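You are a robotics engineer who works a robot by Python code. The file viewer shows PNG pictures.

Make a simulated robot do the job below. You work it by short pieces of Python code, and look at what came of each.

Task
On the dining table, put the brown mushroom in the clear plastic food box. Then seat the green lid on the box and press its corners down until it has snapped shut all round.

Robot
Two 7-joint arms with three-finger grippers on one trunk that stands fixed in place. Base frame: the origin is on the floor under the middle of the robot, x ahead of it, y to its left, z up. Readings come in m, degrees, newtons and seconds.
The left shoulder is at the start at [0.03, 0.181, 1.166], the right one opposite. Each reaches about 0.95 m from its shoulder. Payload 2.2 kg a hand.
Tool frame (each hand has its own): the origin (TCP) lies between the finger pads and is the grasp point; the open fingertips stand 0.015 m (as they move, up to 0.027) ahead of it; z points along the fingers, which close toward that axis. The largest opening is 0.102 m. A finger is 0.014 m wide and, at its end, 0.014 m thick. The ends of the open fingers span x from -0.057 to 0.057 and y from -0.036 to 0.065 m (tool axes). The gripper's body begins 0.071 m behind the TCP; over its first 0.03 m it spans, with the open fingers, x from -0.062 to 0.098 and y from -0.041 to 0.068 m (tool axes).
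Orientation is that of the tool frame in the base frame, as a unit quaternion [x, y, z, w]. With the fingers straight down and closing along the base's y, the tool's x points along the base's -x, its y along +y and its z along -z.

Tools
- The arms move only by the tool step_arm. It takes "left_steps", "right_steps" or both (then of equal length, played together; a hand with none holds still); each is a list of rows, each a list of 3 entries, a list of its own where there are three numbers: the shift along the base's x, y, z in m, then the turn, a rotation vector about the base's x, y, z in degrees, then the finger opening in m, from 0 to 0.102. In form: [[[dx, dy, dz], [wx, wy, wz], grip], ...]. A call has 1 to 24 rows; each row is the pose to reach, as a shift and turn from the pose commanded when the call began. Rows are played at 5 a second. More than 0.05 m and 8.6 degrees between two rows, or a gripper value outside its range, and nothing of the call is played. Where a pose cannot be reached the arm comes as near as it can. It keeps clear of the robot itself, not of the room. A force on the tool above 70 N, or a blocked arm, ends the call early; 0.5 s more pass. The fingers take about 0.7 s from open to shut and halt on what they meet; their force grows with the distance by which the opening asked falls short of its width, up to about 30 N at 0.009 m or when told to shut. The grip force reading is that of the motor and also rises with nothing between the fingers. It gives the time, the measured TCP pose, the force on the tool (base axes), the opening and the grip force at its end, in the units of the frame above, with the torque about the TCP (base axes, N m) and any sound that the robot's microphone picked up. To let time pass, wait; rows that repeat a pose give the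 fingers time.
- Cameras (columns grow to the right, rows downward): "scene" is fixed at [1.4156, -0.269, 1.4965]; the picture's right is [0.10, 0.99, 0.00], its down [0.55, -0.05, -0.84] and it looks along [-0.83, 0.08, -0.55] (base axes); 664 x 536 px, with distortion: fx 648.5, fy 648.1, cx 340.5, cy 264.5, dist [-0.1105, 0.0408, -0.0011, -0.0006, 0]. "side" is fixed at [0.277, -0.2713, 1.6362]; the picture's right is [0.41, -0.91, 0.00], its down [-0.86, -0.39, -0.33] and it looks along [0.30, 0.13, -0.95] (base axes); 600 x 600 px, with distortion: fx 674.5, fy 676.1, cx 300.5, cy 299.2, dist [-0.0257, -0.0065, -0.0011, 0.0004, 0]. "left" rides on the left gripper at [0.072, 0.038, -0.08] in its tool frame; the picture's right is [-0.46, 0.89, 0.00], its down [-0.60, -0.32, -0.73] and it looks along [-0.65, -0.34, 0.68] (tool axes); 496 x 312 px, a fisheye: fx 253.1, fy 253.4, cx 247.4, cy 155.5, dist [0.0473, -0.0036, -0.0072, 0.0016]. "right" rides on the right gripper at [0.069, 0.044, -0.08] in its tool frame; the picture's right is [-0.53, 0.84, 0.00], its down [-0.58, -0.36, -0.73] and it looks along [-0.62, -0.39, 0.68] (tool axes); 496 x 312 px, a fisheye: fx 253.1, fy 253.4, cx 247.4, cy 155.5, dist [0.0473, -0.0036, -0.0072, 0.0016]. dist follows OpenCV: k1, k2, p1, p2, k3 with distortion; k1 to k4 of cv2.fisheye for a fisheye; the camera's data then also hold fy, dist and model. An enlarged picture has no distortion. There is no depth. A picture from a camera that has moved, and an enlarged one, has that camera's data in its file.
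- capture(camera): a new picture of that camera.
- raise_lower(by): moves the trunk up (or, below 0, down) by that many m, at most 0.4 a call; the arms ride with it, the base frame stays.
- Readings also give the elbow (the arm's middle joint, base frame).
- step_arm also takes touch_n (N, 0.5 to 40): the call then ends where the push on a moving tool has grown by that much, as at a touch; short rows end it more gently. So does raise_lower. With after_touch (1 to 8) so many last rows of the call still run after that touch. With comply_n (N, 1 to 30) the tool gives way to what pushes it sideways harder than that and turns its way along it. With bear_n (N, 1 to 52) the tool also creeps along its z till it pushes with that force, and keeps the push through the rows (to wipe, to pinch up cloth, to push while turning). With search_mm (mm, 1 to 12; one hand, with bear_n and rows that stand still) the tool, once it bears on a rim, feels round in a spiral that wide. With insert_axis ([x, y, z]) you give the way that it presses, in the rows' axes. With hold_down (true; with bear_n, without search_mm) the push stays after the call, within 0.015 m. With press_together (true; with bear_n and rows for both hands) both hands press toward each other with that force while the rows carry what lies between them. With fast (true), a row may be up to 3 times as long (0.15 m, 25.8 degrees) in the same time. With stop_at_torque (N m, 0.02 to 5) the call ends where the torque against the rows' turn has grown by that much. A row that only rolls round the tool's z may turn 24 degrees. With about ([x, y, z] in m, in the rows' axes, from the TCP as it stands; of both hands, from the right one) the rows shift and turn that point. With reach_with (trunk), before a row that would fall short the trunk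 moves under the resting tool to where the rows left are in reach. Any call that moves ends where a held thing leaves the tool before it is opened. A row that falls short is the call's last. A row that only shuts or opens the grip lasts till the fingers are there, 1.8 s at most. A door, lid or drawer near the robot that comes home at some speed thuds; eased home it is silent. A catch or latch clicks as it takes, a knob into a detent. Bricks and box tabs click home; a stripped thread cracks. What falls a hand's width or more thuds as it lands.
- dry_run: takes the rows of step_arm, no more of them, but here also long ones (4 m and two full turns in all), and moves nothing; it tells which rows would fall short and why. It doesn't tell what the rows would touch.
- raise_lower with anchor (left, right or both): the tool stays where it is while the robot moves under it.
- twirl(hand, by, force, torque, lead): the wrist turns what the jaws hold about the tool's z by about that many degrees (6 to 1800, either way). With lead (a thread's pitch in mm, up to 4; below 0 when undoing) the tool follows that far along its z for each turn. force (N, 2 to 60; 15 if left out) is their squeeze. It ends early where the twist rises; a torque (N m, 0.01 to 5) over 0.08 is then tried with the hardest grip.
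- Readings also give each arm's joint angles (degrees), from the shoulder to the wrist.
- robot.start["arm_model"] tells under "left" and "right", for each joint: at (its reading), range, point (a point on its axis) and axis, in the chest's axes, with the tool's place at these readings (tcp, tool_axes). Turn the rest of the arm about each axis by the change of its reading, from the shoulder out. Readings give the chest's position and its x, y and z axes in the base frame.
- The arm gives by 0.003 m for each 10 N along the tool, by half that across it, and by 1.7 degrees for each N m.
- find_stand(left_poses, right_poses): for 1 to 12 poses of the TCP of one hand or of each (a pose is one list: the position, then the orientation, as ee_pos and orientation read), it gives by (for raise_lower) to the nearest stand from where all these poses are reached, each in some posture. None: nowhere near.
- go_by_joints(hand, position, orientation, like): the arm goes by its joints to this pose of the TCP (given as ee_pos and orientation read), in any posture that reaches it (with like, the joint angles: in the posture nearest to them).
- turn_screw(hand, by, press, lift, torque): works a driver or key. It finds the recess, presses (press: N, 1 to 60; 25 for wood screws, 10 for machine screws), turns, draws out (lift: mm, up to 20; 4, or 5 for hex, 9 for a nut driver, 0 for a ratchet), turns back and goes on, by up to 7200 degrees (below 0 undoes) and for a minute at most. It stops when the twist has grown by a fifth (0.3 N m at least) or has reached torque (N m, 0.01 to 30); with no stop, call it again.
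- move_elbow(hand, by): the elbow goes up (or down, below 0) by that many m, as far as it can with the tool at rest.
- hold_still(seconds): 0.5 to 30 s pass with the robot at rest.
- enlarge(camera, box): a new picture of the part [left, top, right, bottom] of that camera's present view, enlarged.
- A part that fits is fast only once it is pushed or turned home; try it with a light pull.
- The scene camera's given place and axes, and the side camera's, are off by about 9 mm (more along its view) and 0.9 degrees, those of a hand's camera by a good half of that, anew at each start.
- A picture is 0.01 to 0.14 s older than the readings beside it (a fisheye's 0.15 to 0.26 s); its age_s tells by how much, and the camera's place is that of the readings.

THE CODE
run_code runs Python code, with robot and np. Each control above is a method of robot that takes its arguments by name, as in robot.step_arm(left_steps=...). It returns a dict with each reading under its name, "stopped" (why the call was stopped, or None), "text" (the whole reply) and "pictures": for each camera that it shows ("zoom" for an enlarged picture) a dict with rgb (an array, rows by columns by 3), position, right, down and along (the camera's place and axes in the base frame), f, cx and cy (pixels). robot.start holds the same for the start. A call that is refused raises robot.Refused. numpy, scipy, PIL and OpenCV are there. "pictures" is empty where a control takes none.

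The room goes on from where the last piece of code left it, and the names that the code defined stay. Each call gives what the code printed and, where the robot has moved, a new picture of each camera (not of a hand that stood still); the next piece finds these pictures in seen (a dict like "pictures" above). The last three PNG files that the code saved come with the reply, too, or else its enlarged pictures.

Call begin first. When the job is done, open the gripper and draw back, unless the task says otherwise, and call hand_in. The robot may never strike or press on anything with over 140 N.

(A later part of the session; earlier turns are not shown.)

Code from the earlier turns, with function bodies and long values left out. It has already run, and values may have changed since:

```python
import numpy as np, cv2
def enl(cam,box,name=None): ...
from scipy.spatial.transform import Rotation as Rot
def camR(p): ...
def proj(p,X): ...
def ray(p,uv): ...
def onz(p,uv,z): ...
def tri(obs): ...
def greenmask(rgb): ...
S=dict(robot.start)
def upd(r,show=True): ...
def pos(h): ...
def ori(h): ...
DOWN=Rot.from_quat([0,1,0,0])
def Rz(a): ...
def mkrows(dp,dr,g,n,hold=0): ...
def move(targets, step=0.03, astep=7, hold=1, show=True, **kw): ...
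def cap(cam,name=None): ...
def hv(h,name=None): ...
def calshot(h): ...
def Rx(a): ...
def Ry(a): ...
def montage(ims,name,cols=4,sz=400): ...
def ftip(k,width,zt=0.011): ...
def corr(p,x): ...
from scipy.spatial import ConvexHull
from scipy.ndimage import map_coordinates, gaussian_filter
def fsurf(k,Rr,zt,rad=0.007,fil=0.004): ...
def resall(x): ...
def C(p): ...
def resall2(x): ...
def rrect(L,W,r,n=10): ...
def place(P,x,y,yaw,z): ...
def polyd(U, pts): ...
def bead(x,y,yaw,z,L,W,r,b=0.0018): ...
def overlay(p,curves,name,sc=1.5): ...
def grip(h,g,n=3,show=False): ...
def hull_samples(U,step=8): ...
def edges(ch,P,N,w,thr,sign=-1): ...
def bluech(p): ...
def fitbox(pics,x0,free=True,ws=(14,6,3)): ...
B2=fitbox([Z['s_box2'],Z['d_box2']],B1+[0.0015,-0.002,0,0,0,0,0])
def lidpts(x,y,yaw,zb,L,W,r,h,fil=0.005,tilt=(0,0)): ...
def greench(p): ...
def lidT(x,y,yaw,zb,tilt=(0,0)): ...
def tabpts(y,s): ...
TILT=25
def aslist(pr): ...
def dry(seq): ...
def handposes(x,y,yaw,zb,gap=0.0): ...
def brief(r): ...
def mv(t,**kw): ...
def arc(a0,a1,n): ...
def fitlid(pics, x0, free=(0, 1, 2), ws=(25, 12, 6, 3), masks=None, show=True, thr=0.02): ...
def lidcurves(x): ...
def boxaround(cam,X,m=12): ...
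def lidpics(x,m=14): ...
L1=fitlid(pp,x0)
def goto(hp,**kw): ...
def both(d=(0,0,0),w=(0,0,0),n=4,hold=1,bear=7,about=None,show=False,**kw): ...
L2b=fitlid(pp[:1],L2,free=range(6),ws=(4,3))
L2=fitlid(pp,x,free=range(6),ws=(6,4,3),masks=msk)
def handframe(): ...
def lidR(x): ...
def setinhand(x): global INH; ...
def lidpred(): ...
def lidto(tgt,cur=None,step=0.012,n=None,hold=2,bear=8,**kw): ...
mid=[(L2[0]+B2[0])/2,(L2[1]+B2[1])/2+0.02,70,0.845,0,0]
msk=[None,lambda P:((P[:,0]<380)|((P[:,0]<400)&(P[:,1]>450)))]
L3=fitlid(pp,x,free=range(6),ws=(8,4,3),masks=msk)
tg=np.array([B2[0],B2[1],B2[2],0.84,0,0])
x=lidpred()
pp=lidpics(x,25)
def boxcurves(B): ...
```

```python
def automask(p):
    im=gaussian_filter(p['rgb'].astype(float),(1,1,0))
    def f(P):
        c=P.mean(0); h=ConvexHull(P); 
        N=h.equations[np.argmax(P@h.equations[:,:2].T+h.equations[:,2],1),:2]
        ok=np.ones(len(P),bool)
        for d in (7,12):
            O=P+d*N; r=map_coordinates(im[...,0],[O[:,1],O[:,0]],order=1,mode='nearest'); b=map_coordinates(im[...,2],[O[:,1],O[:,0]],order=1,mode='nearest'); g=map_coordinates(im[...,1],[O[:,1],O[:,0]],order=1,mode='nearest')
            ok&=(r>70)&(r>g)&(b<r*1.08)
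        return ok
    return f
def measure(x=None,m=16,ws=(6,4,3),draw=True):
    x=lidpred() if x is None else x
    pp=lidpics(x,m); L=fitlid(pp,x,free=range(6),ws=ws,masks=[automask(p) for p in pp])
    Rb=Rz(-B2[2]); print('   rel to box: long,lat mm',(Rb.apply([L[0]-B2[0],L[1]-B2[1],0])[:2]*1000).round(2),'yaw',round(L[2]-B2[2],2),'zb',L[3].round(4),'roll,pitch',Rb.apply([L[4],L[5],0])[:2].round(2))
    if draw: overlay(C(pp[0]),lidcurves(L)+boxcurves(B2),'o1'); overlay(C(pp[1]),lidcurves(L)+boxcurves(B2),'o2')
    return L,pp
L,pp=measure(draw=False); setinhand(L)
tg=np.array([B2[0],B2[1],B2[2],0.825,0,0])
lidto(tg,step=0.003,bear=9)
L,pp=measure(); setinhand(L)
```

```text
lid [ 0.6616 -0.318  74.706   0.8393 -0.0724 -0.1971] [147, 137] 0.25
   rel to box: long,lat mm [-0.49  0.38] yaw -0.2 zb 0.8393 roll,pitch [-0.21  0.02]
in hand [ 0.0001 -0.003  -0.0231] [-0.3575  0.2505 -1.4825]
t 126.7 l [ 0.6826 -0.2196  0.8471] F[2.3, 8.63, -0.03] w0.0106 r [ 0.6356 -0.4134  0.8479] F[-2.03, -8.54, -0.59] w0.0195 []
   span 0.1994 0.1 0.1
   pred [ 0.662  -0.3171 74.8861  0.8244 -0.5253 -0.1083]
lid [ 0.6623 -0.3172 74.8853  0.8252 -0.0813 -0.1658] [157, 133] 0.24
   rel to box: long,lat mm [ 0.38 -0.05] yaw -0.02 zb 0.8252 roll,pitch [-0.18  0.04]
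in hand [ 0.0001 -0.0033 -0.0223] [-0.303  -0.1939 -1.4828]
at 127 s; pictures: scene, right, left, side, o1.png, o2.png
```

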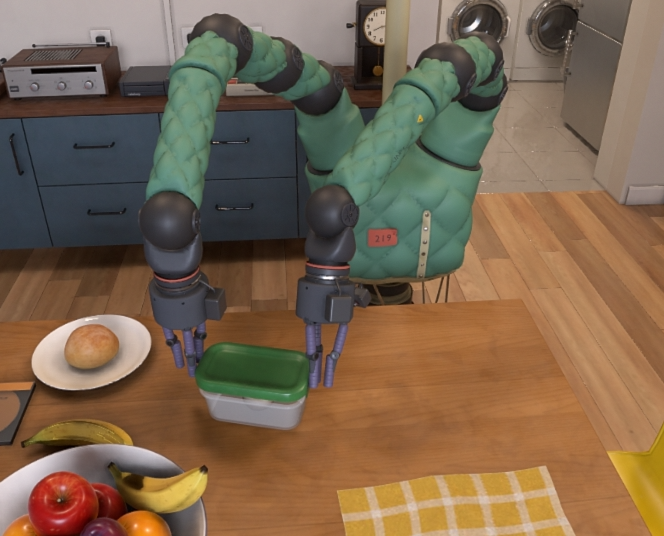

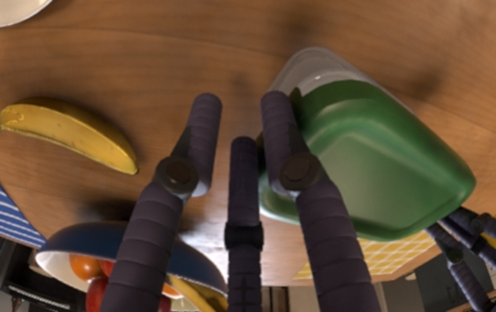

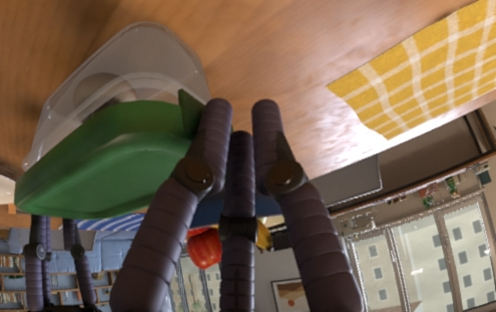

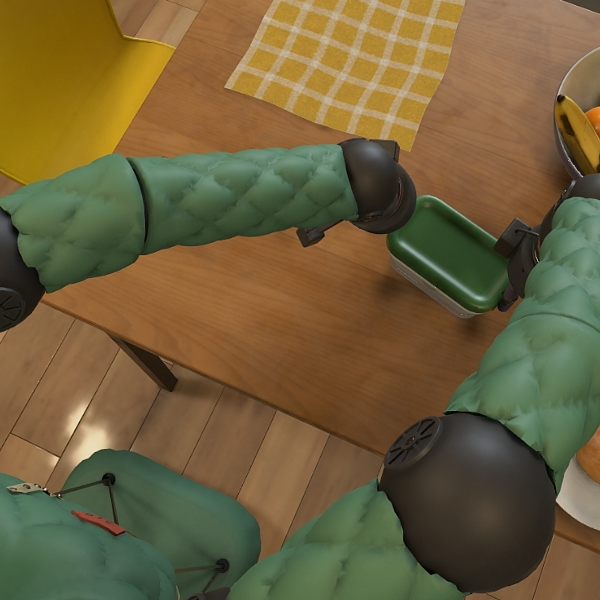

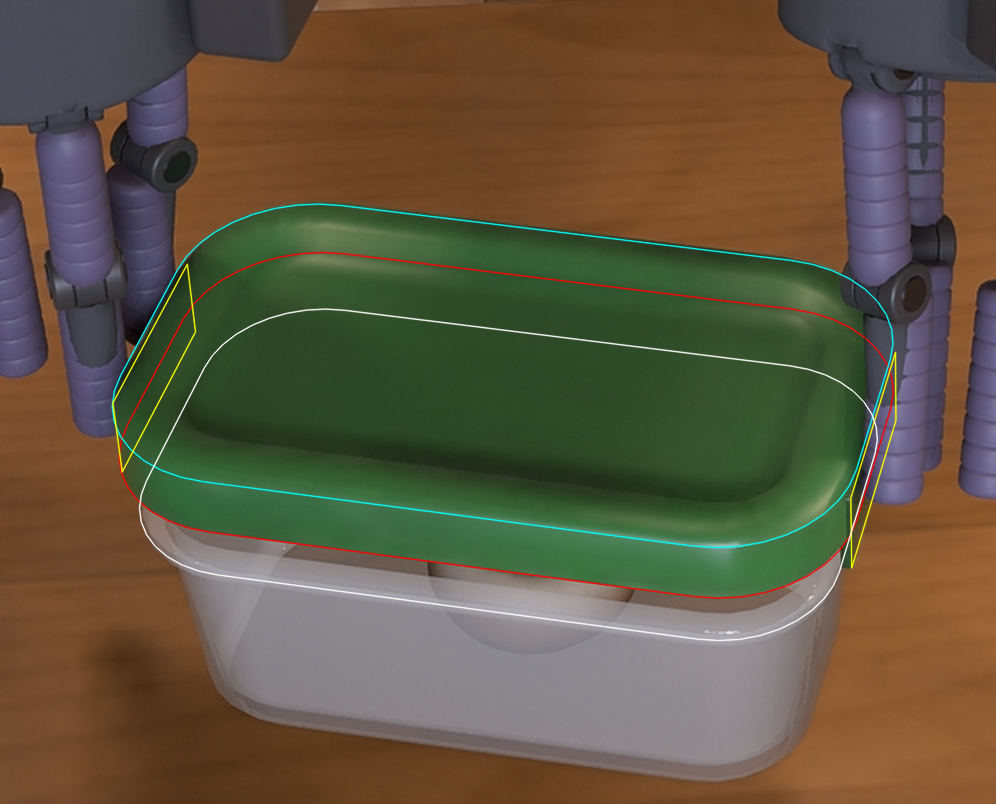

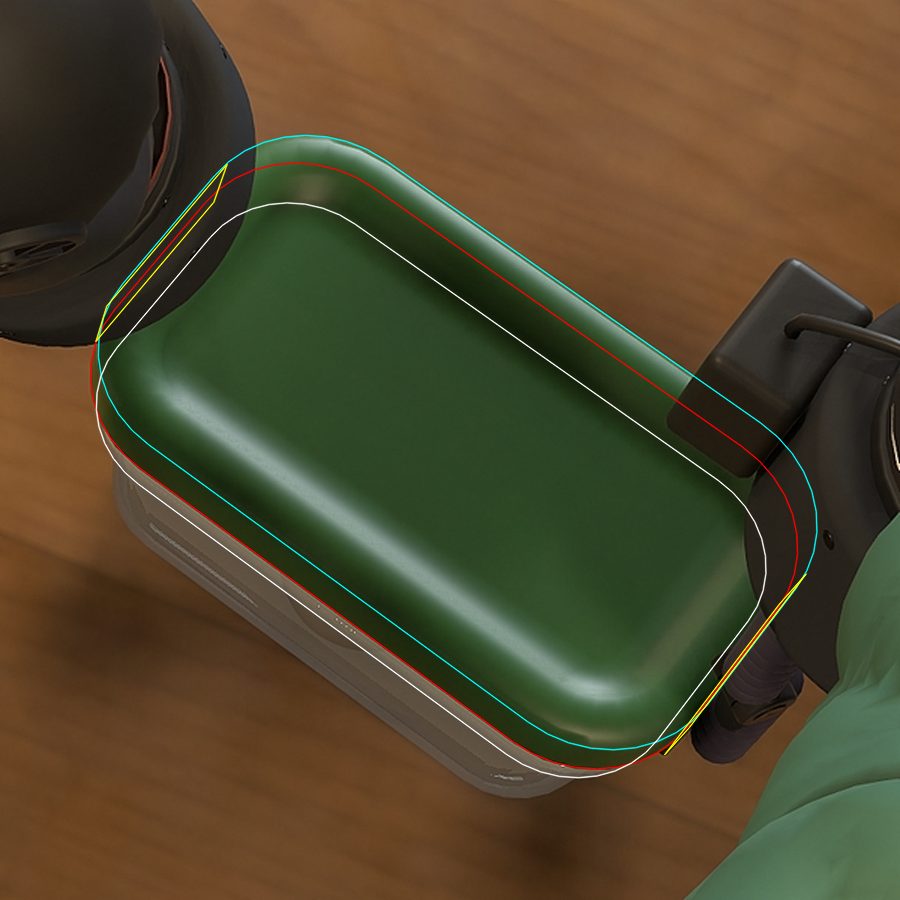

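```python
for zt in (0.820,0.816,0.813):
    tg=np.array([B2[0],B2[1],B2[2],zt,0,0])
    r=lidto(tg,cur=L,n=4,hold=3,bear=9)
    L,pp=measure(); setinhand(L)
    if r['left_mean force'][2]+r['right_mean force'][2]>2.5: break
```

```text
t 128.3 l [ 0.6807 -0.2205  0.8424] F[1.71, 8.75, 0.3] w0.0106 r [ 0.6349 -0.414   0.842 ] F[-1.86, -8.84, -0.85] w0.0195 []
   span 0.1988 0.0 0.1
   pred [ 0.661  -0.3178 75.2004  0.8199  0.2556 -0.2452]
lid [ 0.6618 -0.3178 74.6427  0.8199 -0.0183 -0.2355] [157, 133] 0.24
   rel to box: long,lat mm [-0.27  0.28] yaw -0.26 zb 0.8199 roll,pitch [-0.23 -0.04]
in hand [ 0.0004 -0.004  -0.0223] [-0.3604  0.0724 -2.0407]
t 129.9 l [ 0.683  -0.2203  0.8388] F[1.66, 8.7, 0.16] w0.0106 r [ 0.6371 -0.4142  0.839 ] F[-1.58, -8.46, -0.42] w0.0195 []
   span 0.1993 0.1 0.0
   pred [ 0.6638 -0.3178 74.6417  0.8166 -0.0619  0.3301]
lid [ 0.6626 -0.3176 74.9673  0.8161  0.2909  0.2028] [158, 132] 0.24
   rel to box: long,lat mm [ 0.15 -0.49] yaw 0.06 zb 0.8161 roll,pitch [ 0.27 -0.23]
in hand [ 0.0003 -0.0028 -0.0228] [-0.3972 -0.2998 -1.7129]
t 131.8 l [ 0.6815 -0.2204  0.8353] F[1.84, 8.58, 0.0] w0.0106 r [ 0.6353 -0.4139  0.8355] F[-2.25, -8.85, -0.4] w0.0195 []
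   span 0.1989 0.0 0.1
   pred [ 0.6611 -0.3175 74.8574  0.8126  0.2388 -0.017 ]
lid [ 0.6618 -0.3175 74.7923  0.8131  0.0237  0.2115] [157, 131] 0.24
   rel to box: long,lat mm [0.   0.34] yaw -0.11 zb 0.8131 roll,pitch [0.21 0.03]
in hand [ 0.0005 -0.0035 -0.0222] [-0.2287 -0.0351 -1.779 ]
at 132 s; pictures: scene, right, left, side, o1.png, o2.png
```

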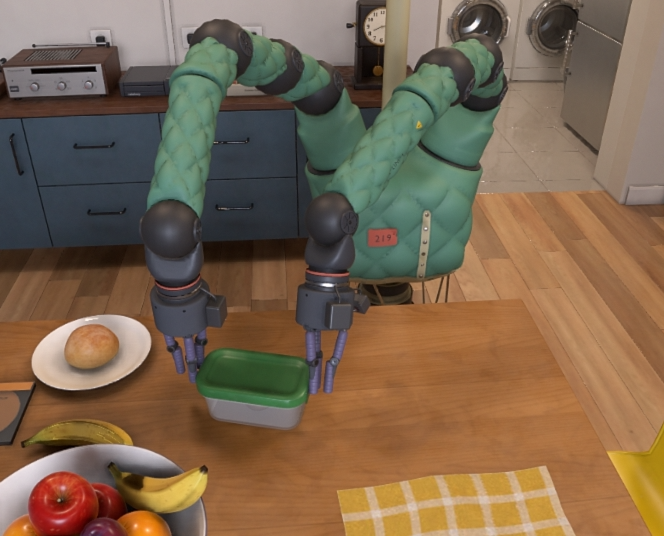

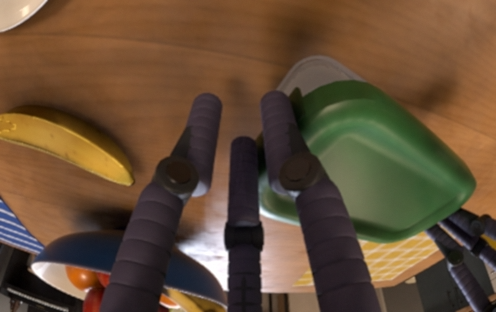

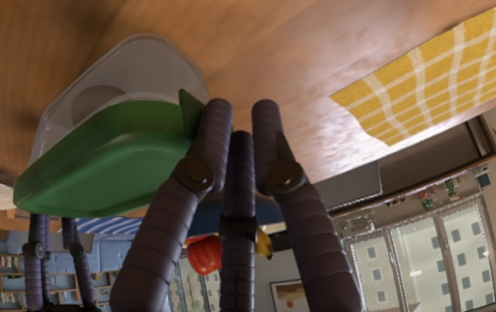

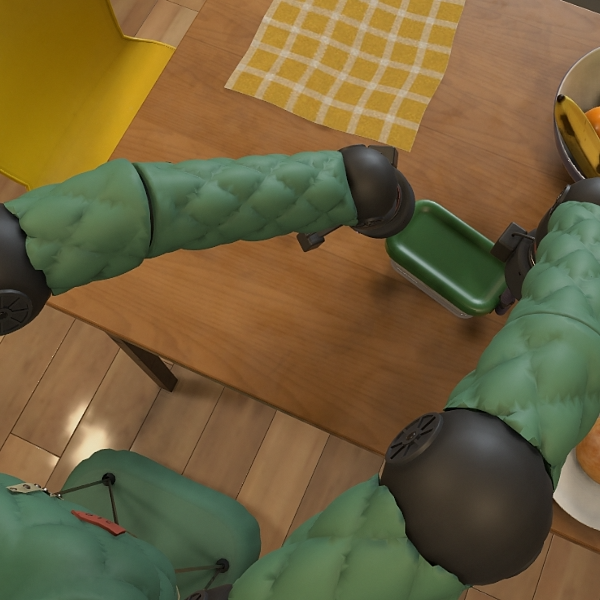

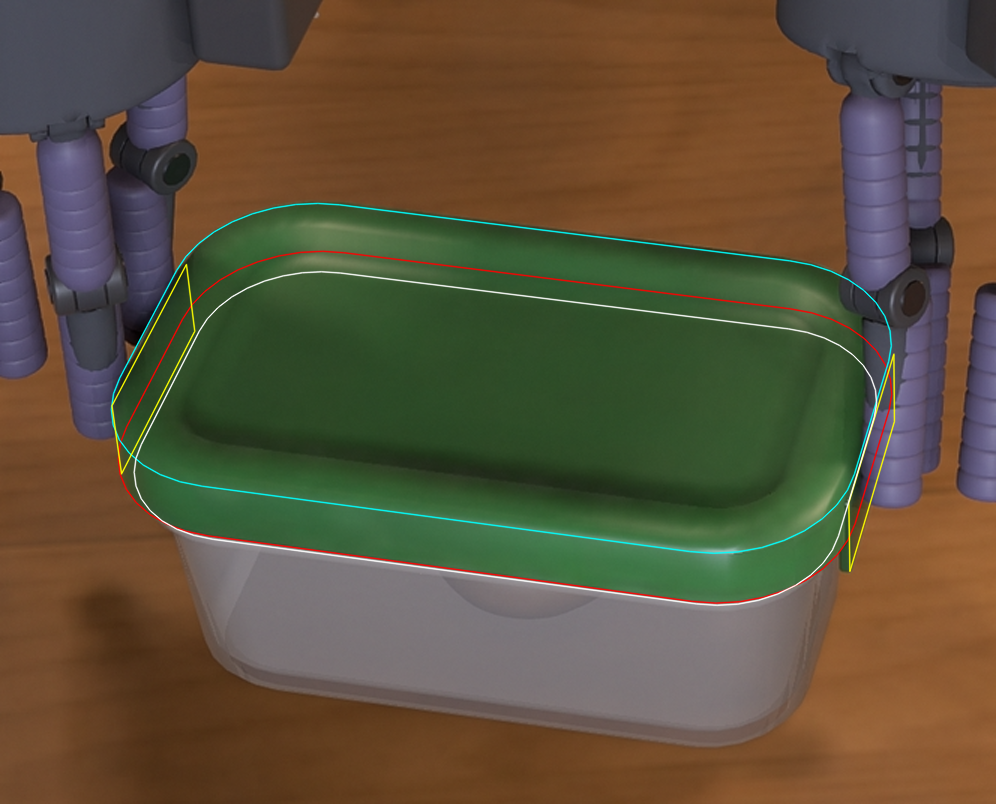

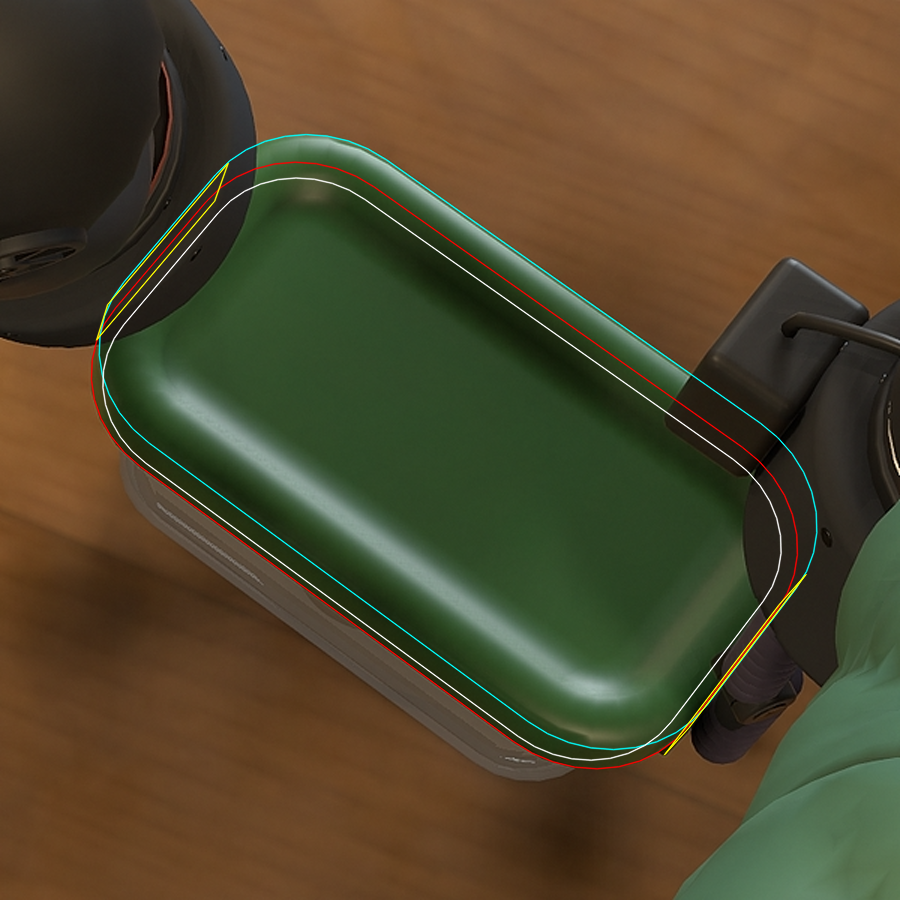

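```python
for zt in (0.811,0.809,0.807,0.805,0.803,0.801,0.799):
    r=both(d=(0,0,-0.002),n=3,hold=3,bear=9)
    L,pp=measure(x=np.r_[L[:3],L[3]-0.0015,L[4:]])
    if r['left_mean force'][2]+r['right_mean force'][2]>2.0: break
```

```text
t 133.2 l [ 0.6807 -0.2207  0.833 ] F[2.08, 8.62, 0.07] w0.0106 r [ 0.636  -0.4146  0.8334] F[-1.87, -8.63, -0.04] w0.0195 []
   span 0.199 0.1 0.0
lid [ 0.6618 -0.3175 75.0752  0.8111  0.0453  0.2347] [157, 132] 0.25
   rel to box: long,lat mm [0.   0.33] yaw 0.17 zb 0.8111 roll,pitch [0.24 0.02]
t 134.7 l [ 0.6812 -0.22    0.8322] F[1.75, 8.35, -0.68] w0.0106 r [ 0.6362 -0.4146  0.8312] F[-1.38, -8.89, -0.3] w0.0195 []
   span 0.1997 0.0 0.1
lid [ 0.6618 -0.3175 74.7213  0.8094  0.3348  0.1593] [157, 131] 0.24
   rel to box: long,lat mm [0.02 0.28] yaw -0.18 zb 0.8094 roll,pitch [ 0.24 -0.28]
t 136.1 l [ 0.6832 -0.2207  0.8306] F[1.66, 8.33, -0.05] w0.0106 r [ 0.6364 -0.4158  0.8301] F[-1.7, -8.35, -0.53] w0.0195 []
   span 0.2006 0.1 0.0
lid [ 0.6621 -0.3179 74.9057  0.8075  0.3332  0.1578] [157, 130] 0.23
   rel to box: long,lat mm [-0.26 -0.09] yaw 0.0 zb 0.8075 roll,pitch [ 0.24 -0.28]
t 137.5 l [ 0.6812 -0.2206  0.828 ] F[2.27, 8.93, -0.29] w0.0106 r [ 0.6351 -0.4137  0.8289] F[-2.31, -8.58, -0.65] w0.0195 []
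   span 0.1985 0.0 0.0
lid [ 0.6622 -0.3175 75.0108  0.8053  0.1109  0.2096] [158, 129] 0.25
   rel to box: long,lat mm [ 0.06 -0.05] yaw 0.11 zb 0.8053 roll,pitch [ 0.23 -0.05]
t 138.9 l [ 0.6825 -0.2198  0.8253] F[1.73, 8.48, -0.24] w0.0106 r [ 0.636  -0.4138  0.8262] F[-1.78, -8.75, -0.25] w0.0195 []
   span 0.1995 0.0 0.0
lid [ 0.6619 -0.3177 74.9931  0.8033 -0.0866  0.2453] [156, 130] 0.24
   rel to box: long,lat mm [-0.18  0.13] yaw 0.09 zb 0.8033 roll,pitch [0.21 0.15]
t 140.3 l [ 0.681  -0.2207  0.8248] F[2.22, 8.6, 0.74] w0.0112 r [ 0.6352 -0.4148  0.8254] F[-1.99, -8.67, 0.32] w0.0195 []
   span 0.1994 0.0 0.0
lid [ 0.6619 -0.3176 74.9296  0.8023  0.1046  0.0226] [158, 131] 0.25
   rel to box: long,lat mm [-0.04  0.22] yaw 0.03 zb 0.8023 roll,pitch [ 0.05 -0.1 ]
t 141.7 l [ 0.6813 -0.2208  0.8243] F[0.74, 9.22, 3.82] w0.0108 r [ 0.6357 -0.4149  0.8249] F[-3.07, -8.94, 3.35] w0.0195 []
   span 0.1994 0.0 0.0
lid [ 0.6624 -0.3177 74.9756  0.8019  0.0037 -0.3391] [156, 130] 0.24
   rel to box: long,lat mm [-0.03 -0.31] yaw 0.07 zb 0.8019 roll,pitch [-0.33 -0.09]
at 142 s; pictures: scene, right, left, side, o1.png, o2.png
```

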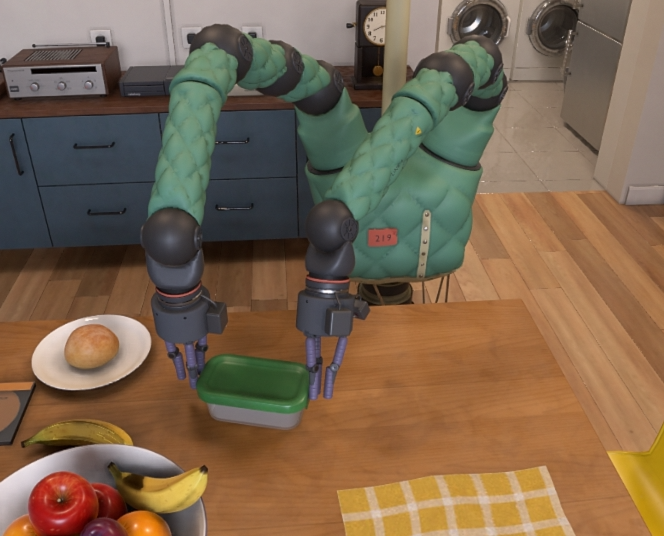

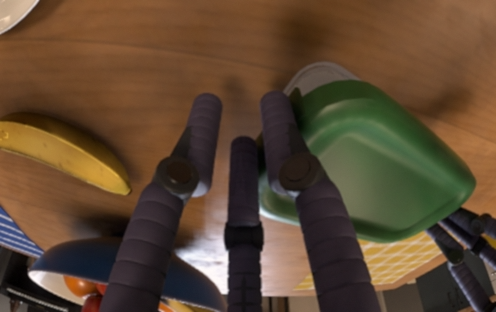

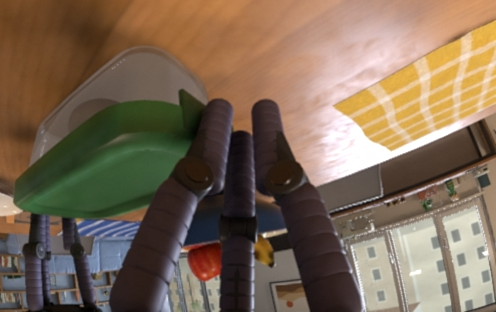

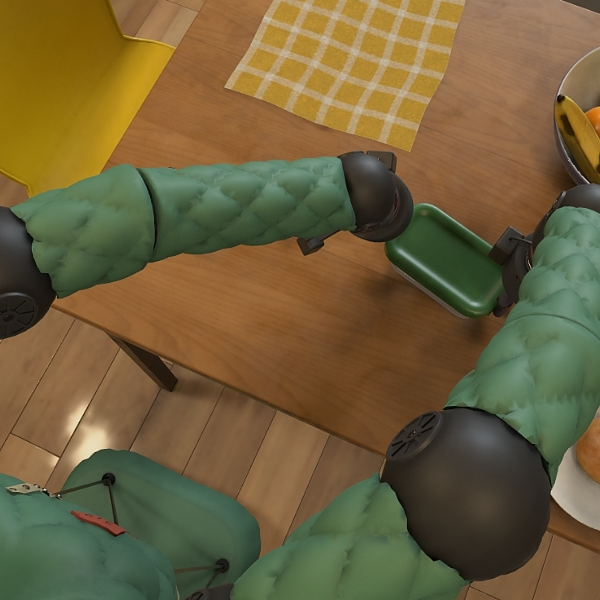

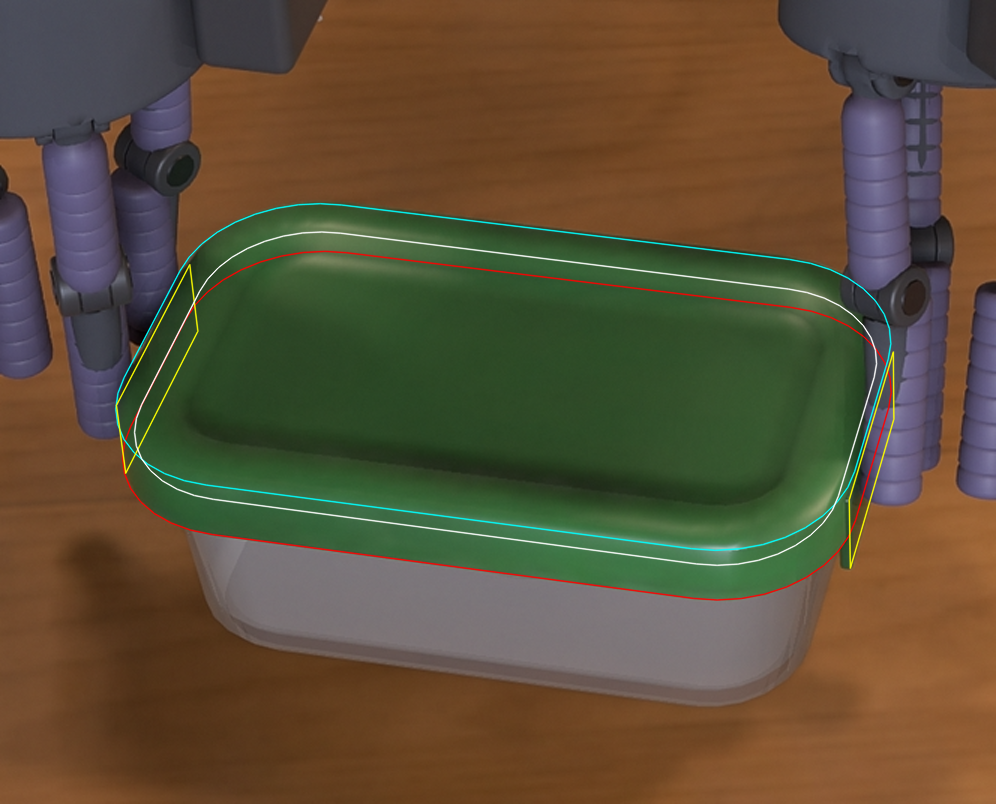

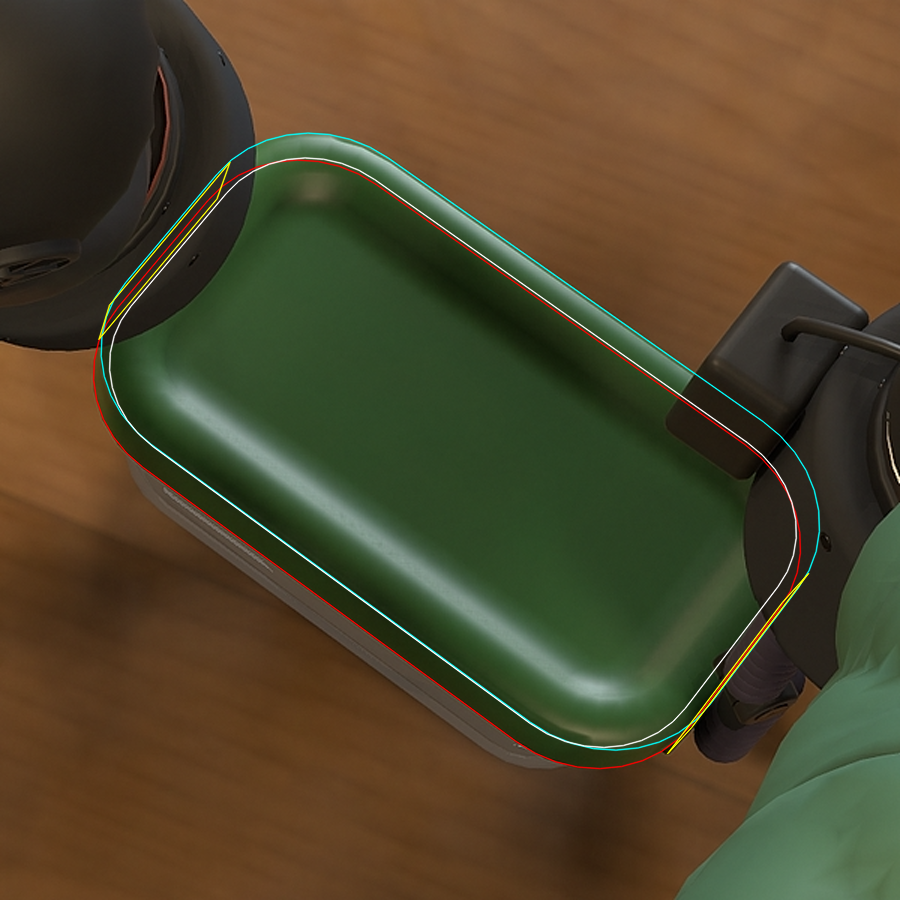

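```python
ul=Rz(B2[2]).apply([1,0,0]); ua=Rz(B2[2]).apply([0,1,0]); BC=np.array([B2[0],B2[1],0])
mv({'left':(pos('left')+0.004*ul+[0,0,0.001],None,None),'right':(pos('right')-0.004*ul+[0,0,0.001],None,None)},step=0.001,hold=0)
mv({'left':(pos('left')+0.012*ul,None,None),'right':(pos('right')-0.012*ul,None,None)},step=0.004,hold=0)
mv({'left':(pos('left')+0.03*ul+[0,0,0.06],None,None),'right':(pos('right')-0.01*ul+[0,0,0.06],None,None)},step=0.015,hold=1)
L,pp=measure(x=L); LREST=L.copy()
p=enl('left',[0,0,300,230],'hl')
```

```text
t 144.0 l [ 0.6815 -0.217   0.8232] F[-1.0, 0.2, -0.2] w0.0114 r [ 0.6344 -0.4153  0.8222] F[-1.2, -0.5, 0.6] w0.0202 ['heard: snap']
t 145.2 l [ 0.6844 -0.2066  0.8224] F[-0.4, -0.1, -0.2] w0.0114 r [ 0.631  -0.4251  0.8233] F[-0.4, -0.1, -0.1] w0.0202 []
t 146.7 l [ 0.6924 -0.1771  0.8828] F[-0.1, 0.2, 0.5] w0.0114 r [ 0.6292 -0.4364  0.8821] F[0.5, -0.4, 0.8] w0.0202 []
lid [ 0.6621 -0.3177 74.9322  0.802   0.0424 -0.3518] [164, 159] 0.19
   rel to box: long,lat mm [-0.11 -0.06] yaw 0.03 zb 0.802 roll,pitch [-0.33 -0.13]
at 147 s; pictures: scene, right, left, side, o1.png, o2.png, hl.png
```

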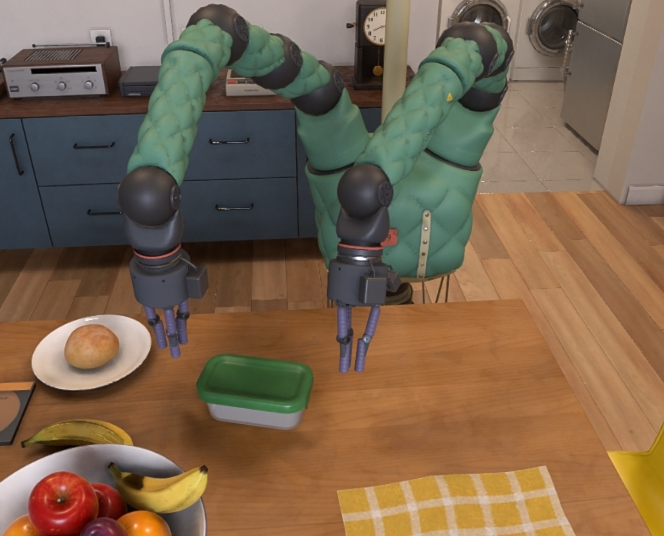

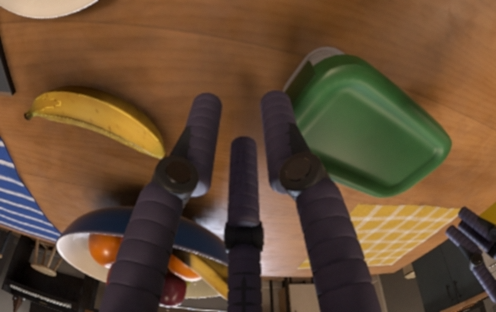

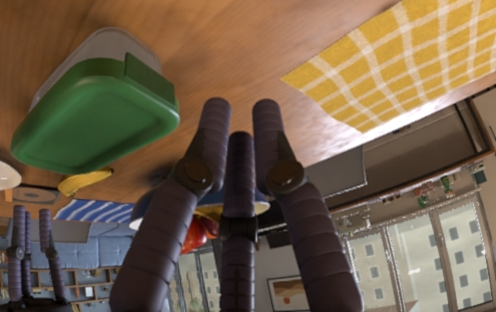

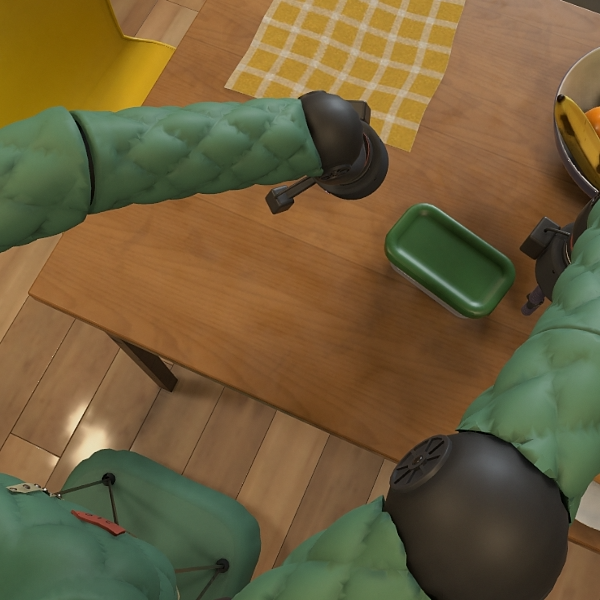

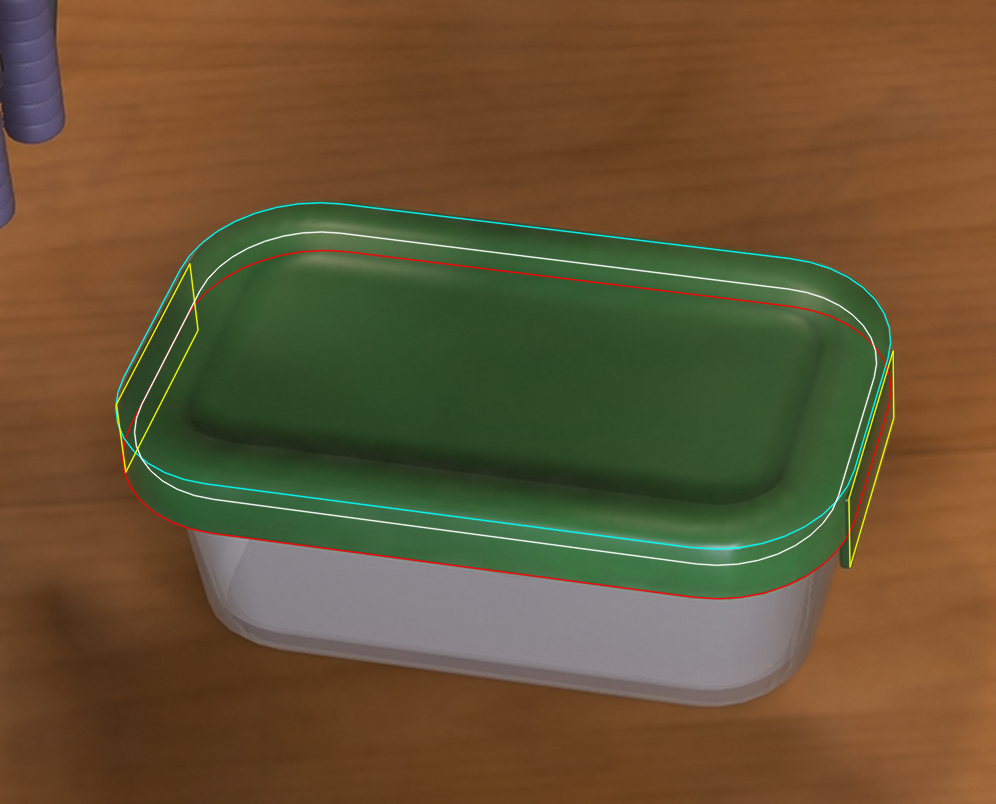

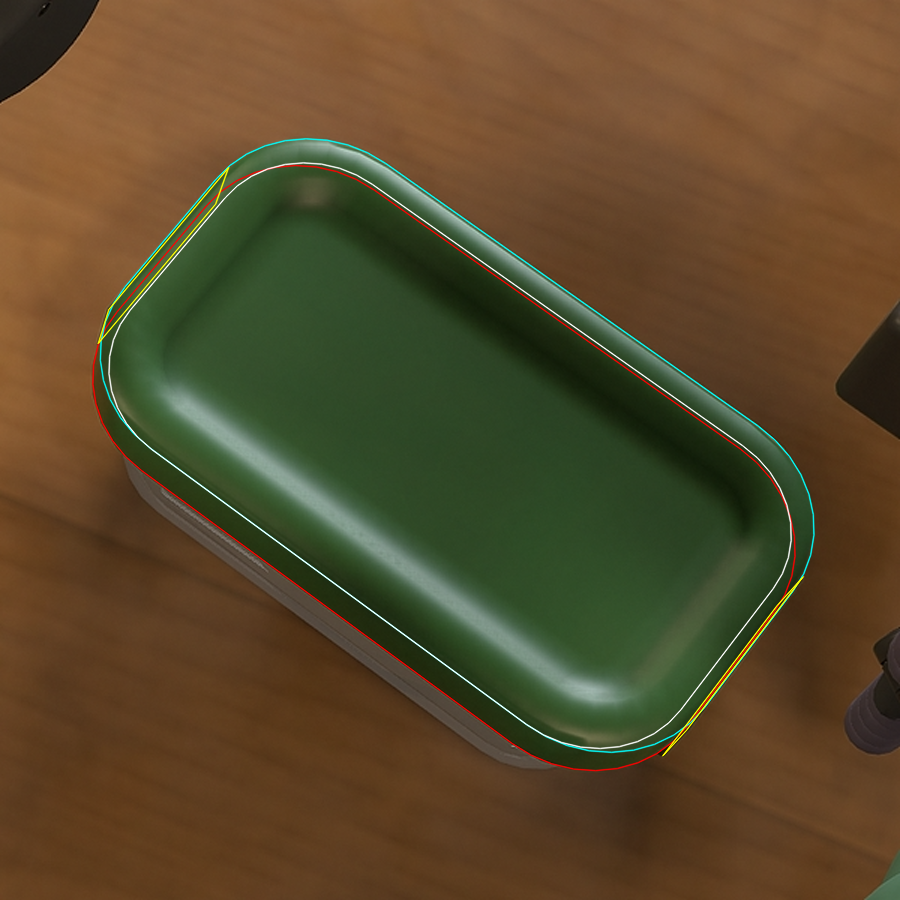

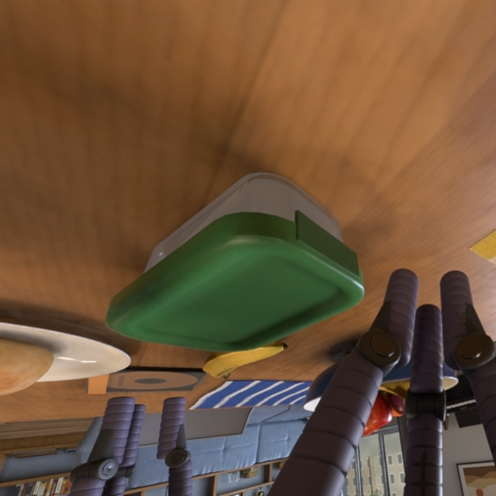

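```python
mv({'left':([0.60,0.0,0.92],None,None)},hold=0)
def cornerpose(sx,sy,z,a=0.063,b=0.028):
    p=np.array([L[0],L[1],z])+Rz(L[2]).apply([sx*a,sy*b,0])
    ang=L[2]+np.degrees(np.arctan2(sy,sx)); yaw=(ang-90+25)%120-25
    return p,Rz(yaw)*DOWN
def press(sx,sy,fmax=26,**k):
    p,R=cornerpose(sx,sy,0.868,**k)
    mv({'right':(p,R,0.0)},hold=1,step=0.02)
    p,R=cornerpose(sx,sy,0.853,**k); mv({'right':(p,R,0.0)},hold=1,step=0.005,touch_n=3)
    p,R=cornerpose(sx,sy,0.833,**k); r=mv({'right':(p,R,0.0)},hold=0,step=0.001,touch_n=2.5)
    for i in range(14):
        rows=[[[0,0,-0.0007],[0,0,0],0.0]]+[[[0,0,-0.0014],[0,0,0],0.0]]*4
        r=upd(robot.step_arm(right_steps=rows),False)
        print('   z',pos('right'),'F',S['right_force'],r.get('right_mean force'),[l for l in r['text'].split('\n') if 'heard' in l or 'stopped' in l])
        if S['right_force'][2]>fmax: break
    r=upd(robot.hold_still(seconds=0.5),False); brief(r)
    q=enl('scene',[180,320,330,440],'press')
    mv({'right':(pos('right')+[0,0,0.012],None,0.0)},hold=0,step=0.003)
    mv({'right':(np.r_[pos('right')[:2],0.868],None,0.0)},hold=0,step=0.01)
mv({'right':(pos('right')+[0,0,0.0],None,0.0)},hold=2)
press(-1,1)
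```

```text
t 148.7 l [0.5995 0.0003 0.923 ] F[-1.1, -0.9, -0.4] w0.0114 r [ 0.6294 -0.4368  0.8818] F[-0.4, -1.0, -0.6] w0.0202 []
t 149.9 l [0.5996 0.0003 0.9234] F[-0.16, 0.21, 0.0] w0.0114 r [ 0.6299 -0.4367  0.8827] F[-0.1, -0.06, -0.19] w0.0001 []
t 151.9 l [0.5996 0.0003 0.9234] F[0.7, 0.0, 0.1] w0.0114 r [ 0.6188 -0.3707  0.8698] F[0.7, -0.9, -0.5] w0.0001 []
t 153.1 l [0.5996 0.0003 0.9234] F[0.6, -0.8, 0.2] w0.0114 r [ 0.6185 -0.371   0.8521] F[0.5, -0.3, 0.1] w0.0001 []
t 156.0 l [0.5996 0.0002 0.9234] F[0.0, -1.2, -0.1] w0.0114 r [ 0.618  -0.3702  0.8425] F[-0.6, -0.1, -0.1] w0.0001 ["stopped in row 12 (right hand): the force on the tool changed by as much as was asked; the commanded pose now lies on the row's line, as far along as the tool got"]
   z [ 0.6181 -0.3699  0.8424] F [0.0, -0.8, 2.3] [-0.26, -0.64, 2.0] []
   z [ 0.6181 -0.3699  0.8424] F [-0.7, -0.4, 4.4] [-1.26, -0.77, 4.06] []
   z [ 0.6182 -0.3699  0.8423] F [-2.3, -0.4, 6.0] [-1.59, -0.51, 6.27] []
   z [ 0.6183 -0.37    0.8422] F [-2.4, -0.7, 9.4] [-3.0, -0.02, 9.65] []
   z [ 0.6184 -0.37    0.8421] F [-1.9, -0.1, 12.9] [-1.85, 0.15, 12.31] []
   z [ 0.6185 -0.37    0.8426] F [-3.5, 1.5, 15.0] [-4.08, 0.73, 14.77] []
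   z [ 0.6186 -0.37    0.8426] F [-3.4, -0.1, 16.9] [-2.97, 0.57, 15.89] []
   z [ 0.6187 -0.3704  0.8425] F [-3.1, 2.0, 17.4] [-3.48, 2.07, 17.75] []
   z [ 0.6188 -0.3703  0.8425] F [-2.0, 0.3, 20.1] [-2.53, 1.24, 20.54] []
   z [ 0.6189 -0.3703  0.8424] F [-2.1, 1.3, 21.4] [-2.33, 1.15, 21.92] []
   z [ 0.619  -0.3704  0.8424] F [-3.2, 0.9, 25.7] [-3.4, 1.49, 25.44] []
   z [ 0.6203 -0.3707  0.8431] F [-3.9, 2.1, 27.8] [-3.99, 1.93, 27.18] []
t 169.6 l [0.5978 0.0015 0.9232] F[0.23, 0.08, -0.01] w0.0114 r [ 0.6204 -0.3707  0.8431] F[-4.13, 1.91, 27.23] w0.0001 []
t 170.8 l [0.599  0.0006 0.9223] F[1.2, 0.5, 0.0] w0.0114 r [ 0.6205 -0.3708  0.8433] F[0.4, 0.3, 10.5] w0.0001 []
t 171.8 l [0.5992 0.0001 0.9221] F[-0.3, 0.5, -0.3] w0.0114 r [ 0.618  -0.3692  0.8472] F[0.4, 0.1, -0.5] w0.0001 ['stopped in row 3 (right hand): the held thing left the tool; the commanded pose is now the measured one']
at 172 s; pictures: scene, right, left, side, press.png
```

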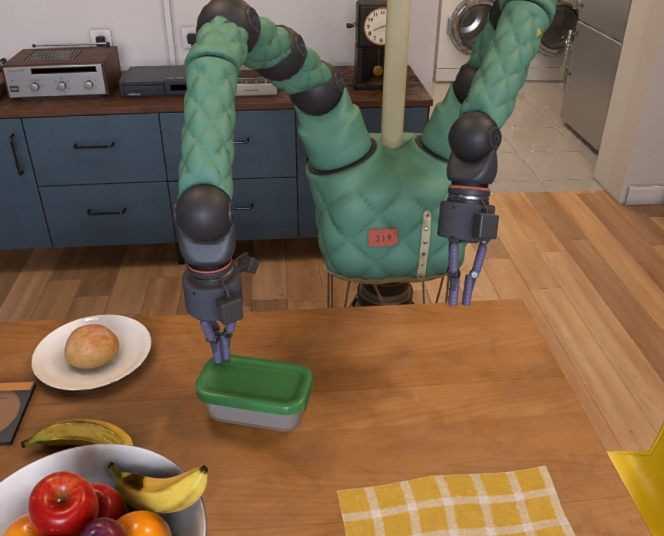

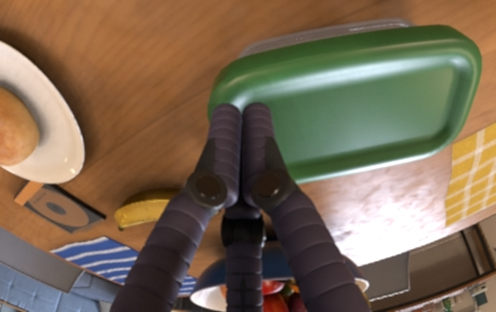

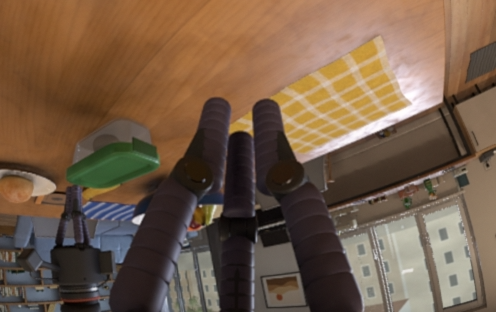

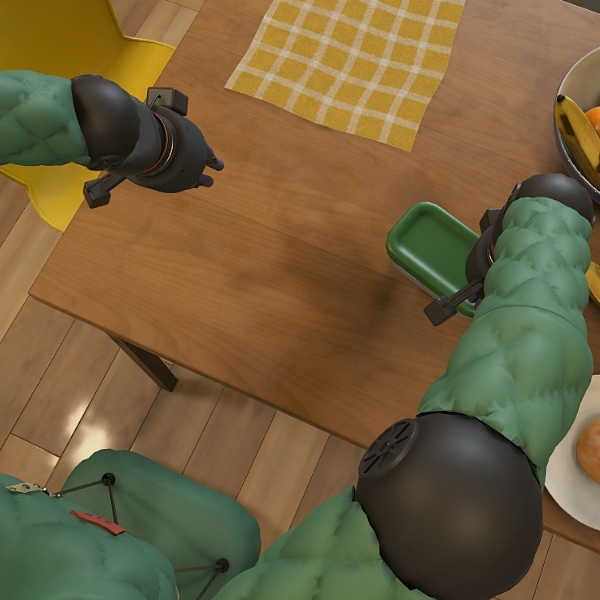

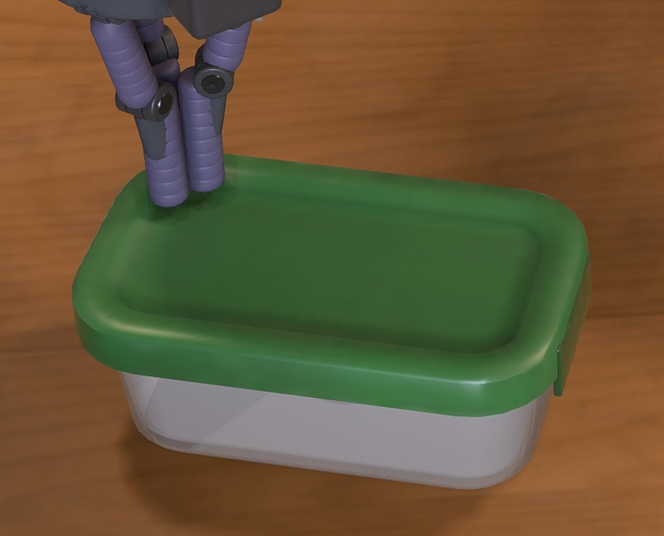

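```python
mv({'right':(np.r_[pos('right')[:2],0.875],None,0.0)},hold=0,step=0.01)
L,pp=measure(x=L,ws=(10,6,4,3),draw=False)
def press(sx,sy,fmax=26,ds=0.002,**k):
    p,R=cornerpose(sx,sy,0.868,**k)
    mv({'right':(p,R,0.0)},hold=1,step=0.02)
    p,R=cornerpose(sx,sy,0.851,**k); mv({'right':(p,R,0.0)},hold=1,step=0.005,touch_n=3)
    p,R=cornerpose(sx,sy,0.833,**k); r=mv({'right':(p,R,0.0)},hold=0,step=0.001,touch_n=2.5)
    tot=0
    for i in range(16):
        rows=[[[0,0,-ds/2],[0,0,0],0.0]]+[[[0,0,-ds],[0,0,0],0.0]]*3; tot+=ds
        r=upd(robot.step_arm(right_steps=rows),False)
        print('   z',pos('right'),'F',r.get('right_mean force'),[l for l in r['text'].split('\n') if 'heard' in l or 'stopped' in l])
        if S['right_force'][2]>fmax: break
    r=upd(robot.hold_still(seconds=0.5),False); brief(r)
    q=enl('scene',[180,320,330,440],'press')
    brief(upd(robot.step_arm(right_steps=mkrows(np.array([0,0,tot+0.006]),np.zeros(3),0.0,8)),False))
    mv({'right':(np.r_[pos('right')[:2],0.872],None,0.0)},hold=0,step=0.01)
press(1,-1)
```

```text
t 173.0 l [0.5991 0.0002 0.9223] F[-0.1, 0.0, -1.3] w0.0114 r [ 0.6172 -0.3702  0.8765] F[0.3, 0.2, 0.6] w0.0001 []
lid [ 0.6641 -0.3188 73.6974  0.802   0.0917 -0.3039] [164, 105] 0.22
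   rel to box: long,lat mm [-0.67 -2.21] yaw -1.21 zb 0.802 roll,pitch [-0.27 -0.17]
t 175.3 l [0.5991 0.0005 0.9222] F[0.0, 0.4, 0.5] w0.0114 r [ 0.708  -0.2665  0.8661] F[0.1, -0.1, 0.2] w0.0001 []
t 176.5 l [0.5991 0.0005 0.9222] F[0.5, 0.6, -0.5] w0.0114 r [ 0.7098 -0.2658  0.8513] F[0.1, -0.9, -0.5] w0.0001 []
t 179.4 l [0.5991 0.0005 0.9221] F[0.3, -0.6, 0.8] w0.0114 r [ 0.7104 -0.265   0.8433] F[0.3, 0.3, -0.3] w0.0001 ["stopped in row 12 (right hand): the force on the tool changed by as much as was asked; the commanded pose now lies on the row's line, as far along as the tool got"]
   z [ 0.7107 -0.265   0.8431] F [-1.13, 0.53, 2.68] []
   z [ 0.7108 -0.2647  0.843 ] F [0.18, 0.02, 4.24] []
   z [ 0.7109 -0.2649  0.8429] F [-0.81, 0.72, 7.57] []
   z [ 0.7102 -0.2649  0.8423] F [-0.27, 0.5, 11.68] []
   z [ 0.7104 -0.265   0.8422] F [-0.57, 1.02, 13.57] []
   z [ 0.7109 -0.264   0.8423] F [-0.24, 0.16, 15.93] []
   z [ 0.7104 -0.2641  0.8414] F [0.41, 1.07, 19.92] []
   z [ 0.7116 -0.2654  0.8405] F [-0.11, 1.87, 22.45] []
   z [ 0.7135 -0.2641  0.8409] F [0.0, 3.42, 25.22] []
   z [ 0.7138 -0.2644  0.8415] F [1.21, 3.14, 27.55] []
t 188.9 l [0.5977 0.0017 0.9223] F[-0.11, -0.02, -0.3] w0.0114 r [ 0.714  -0.2644  0.8413] F[1.97, 2.83, 27.11] w0.0001 []
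t 191.1 l [0.5992 0.0002 0.9222] F[-1.2, -0.1, -0.4] w0.0114 r [ 0.7093 -0.2635  0.8427] F[-0.6, -0.6, -0.8] w0.0001 ['stopped in row 8 (right hand): the held thing left the tool; the commanded pose is now the measured one']
t 192.0 l [0.599  0.0003 0.9223] F[0.1, -1.0, 0.3] w0.0114 r [ 0.7063 -0.2651  0.87  ] F[-0.2, 0.2, 0.0] w0.0001 []
at 192 s; pictures: scene, right, side, press.png
```

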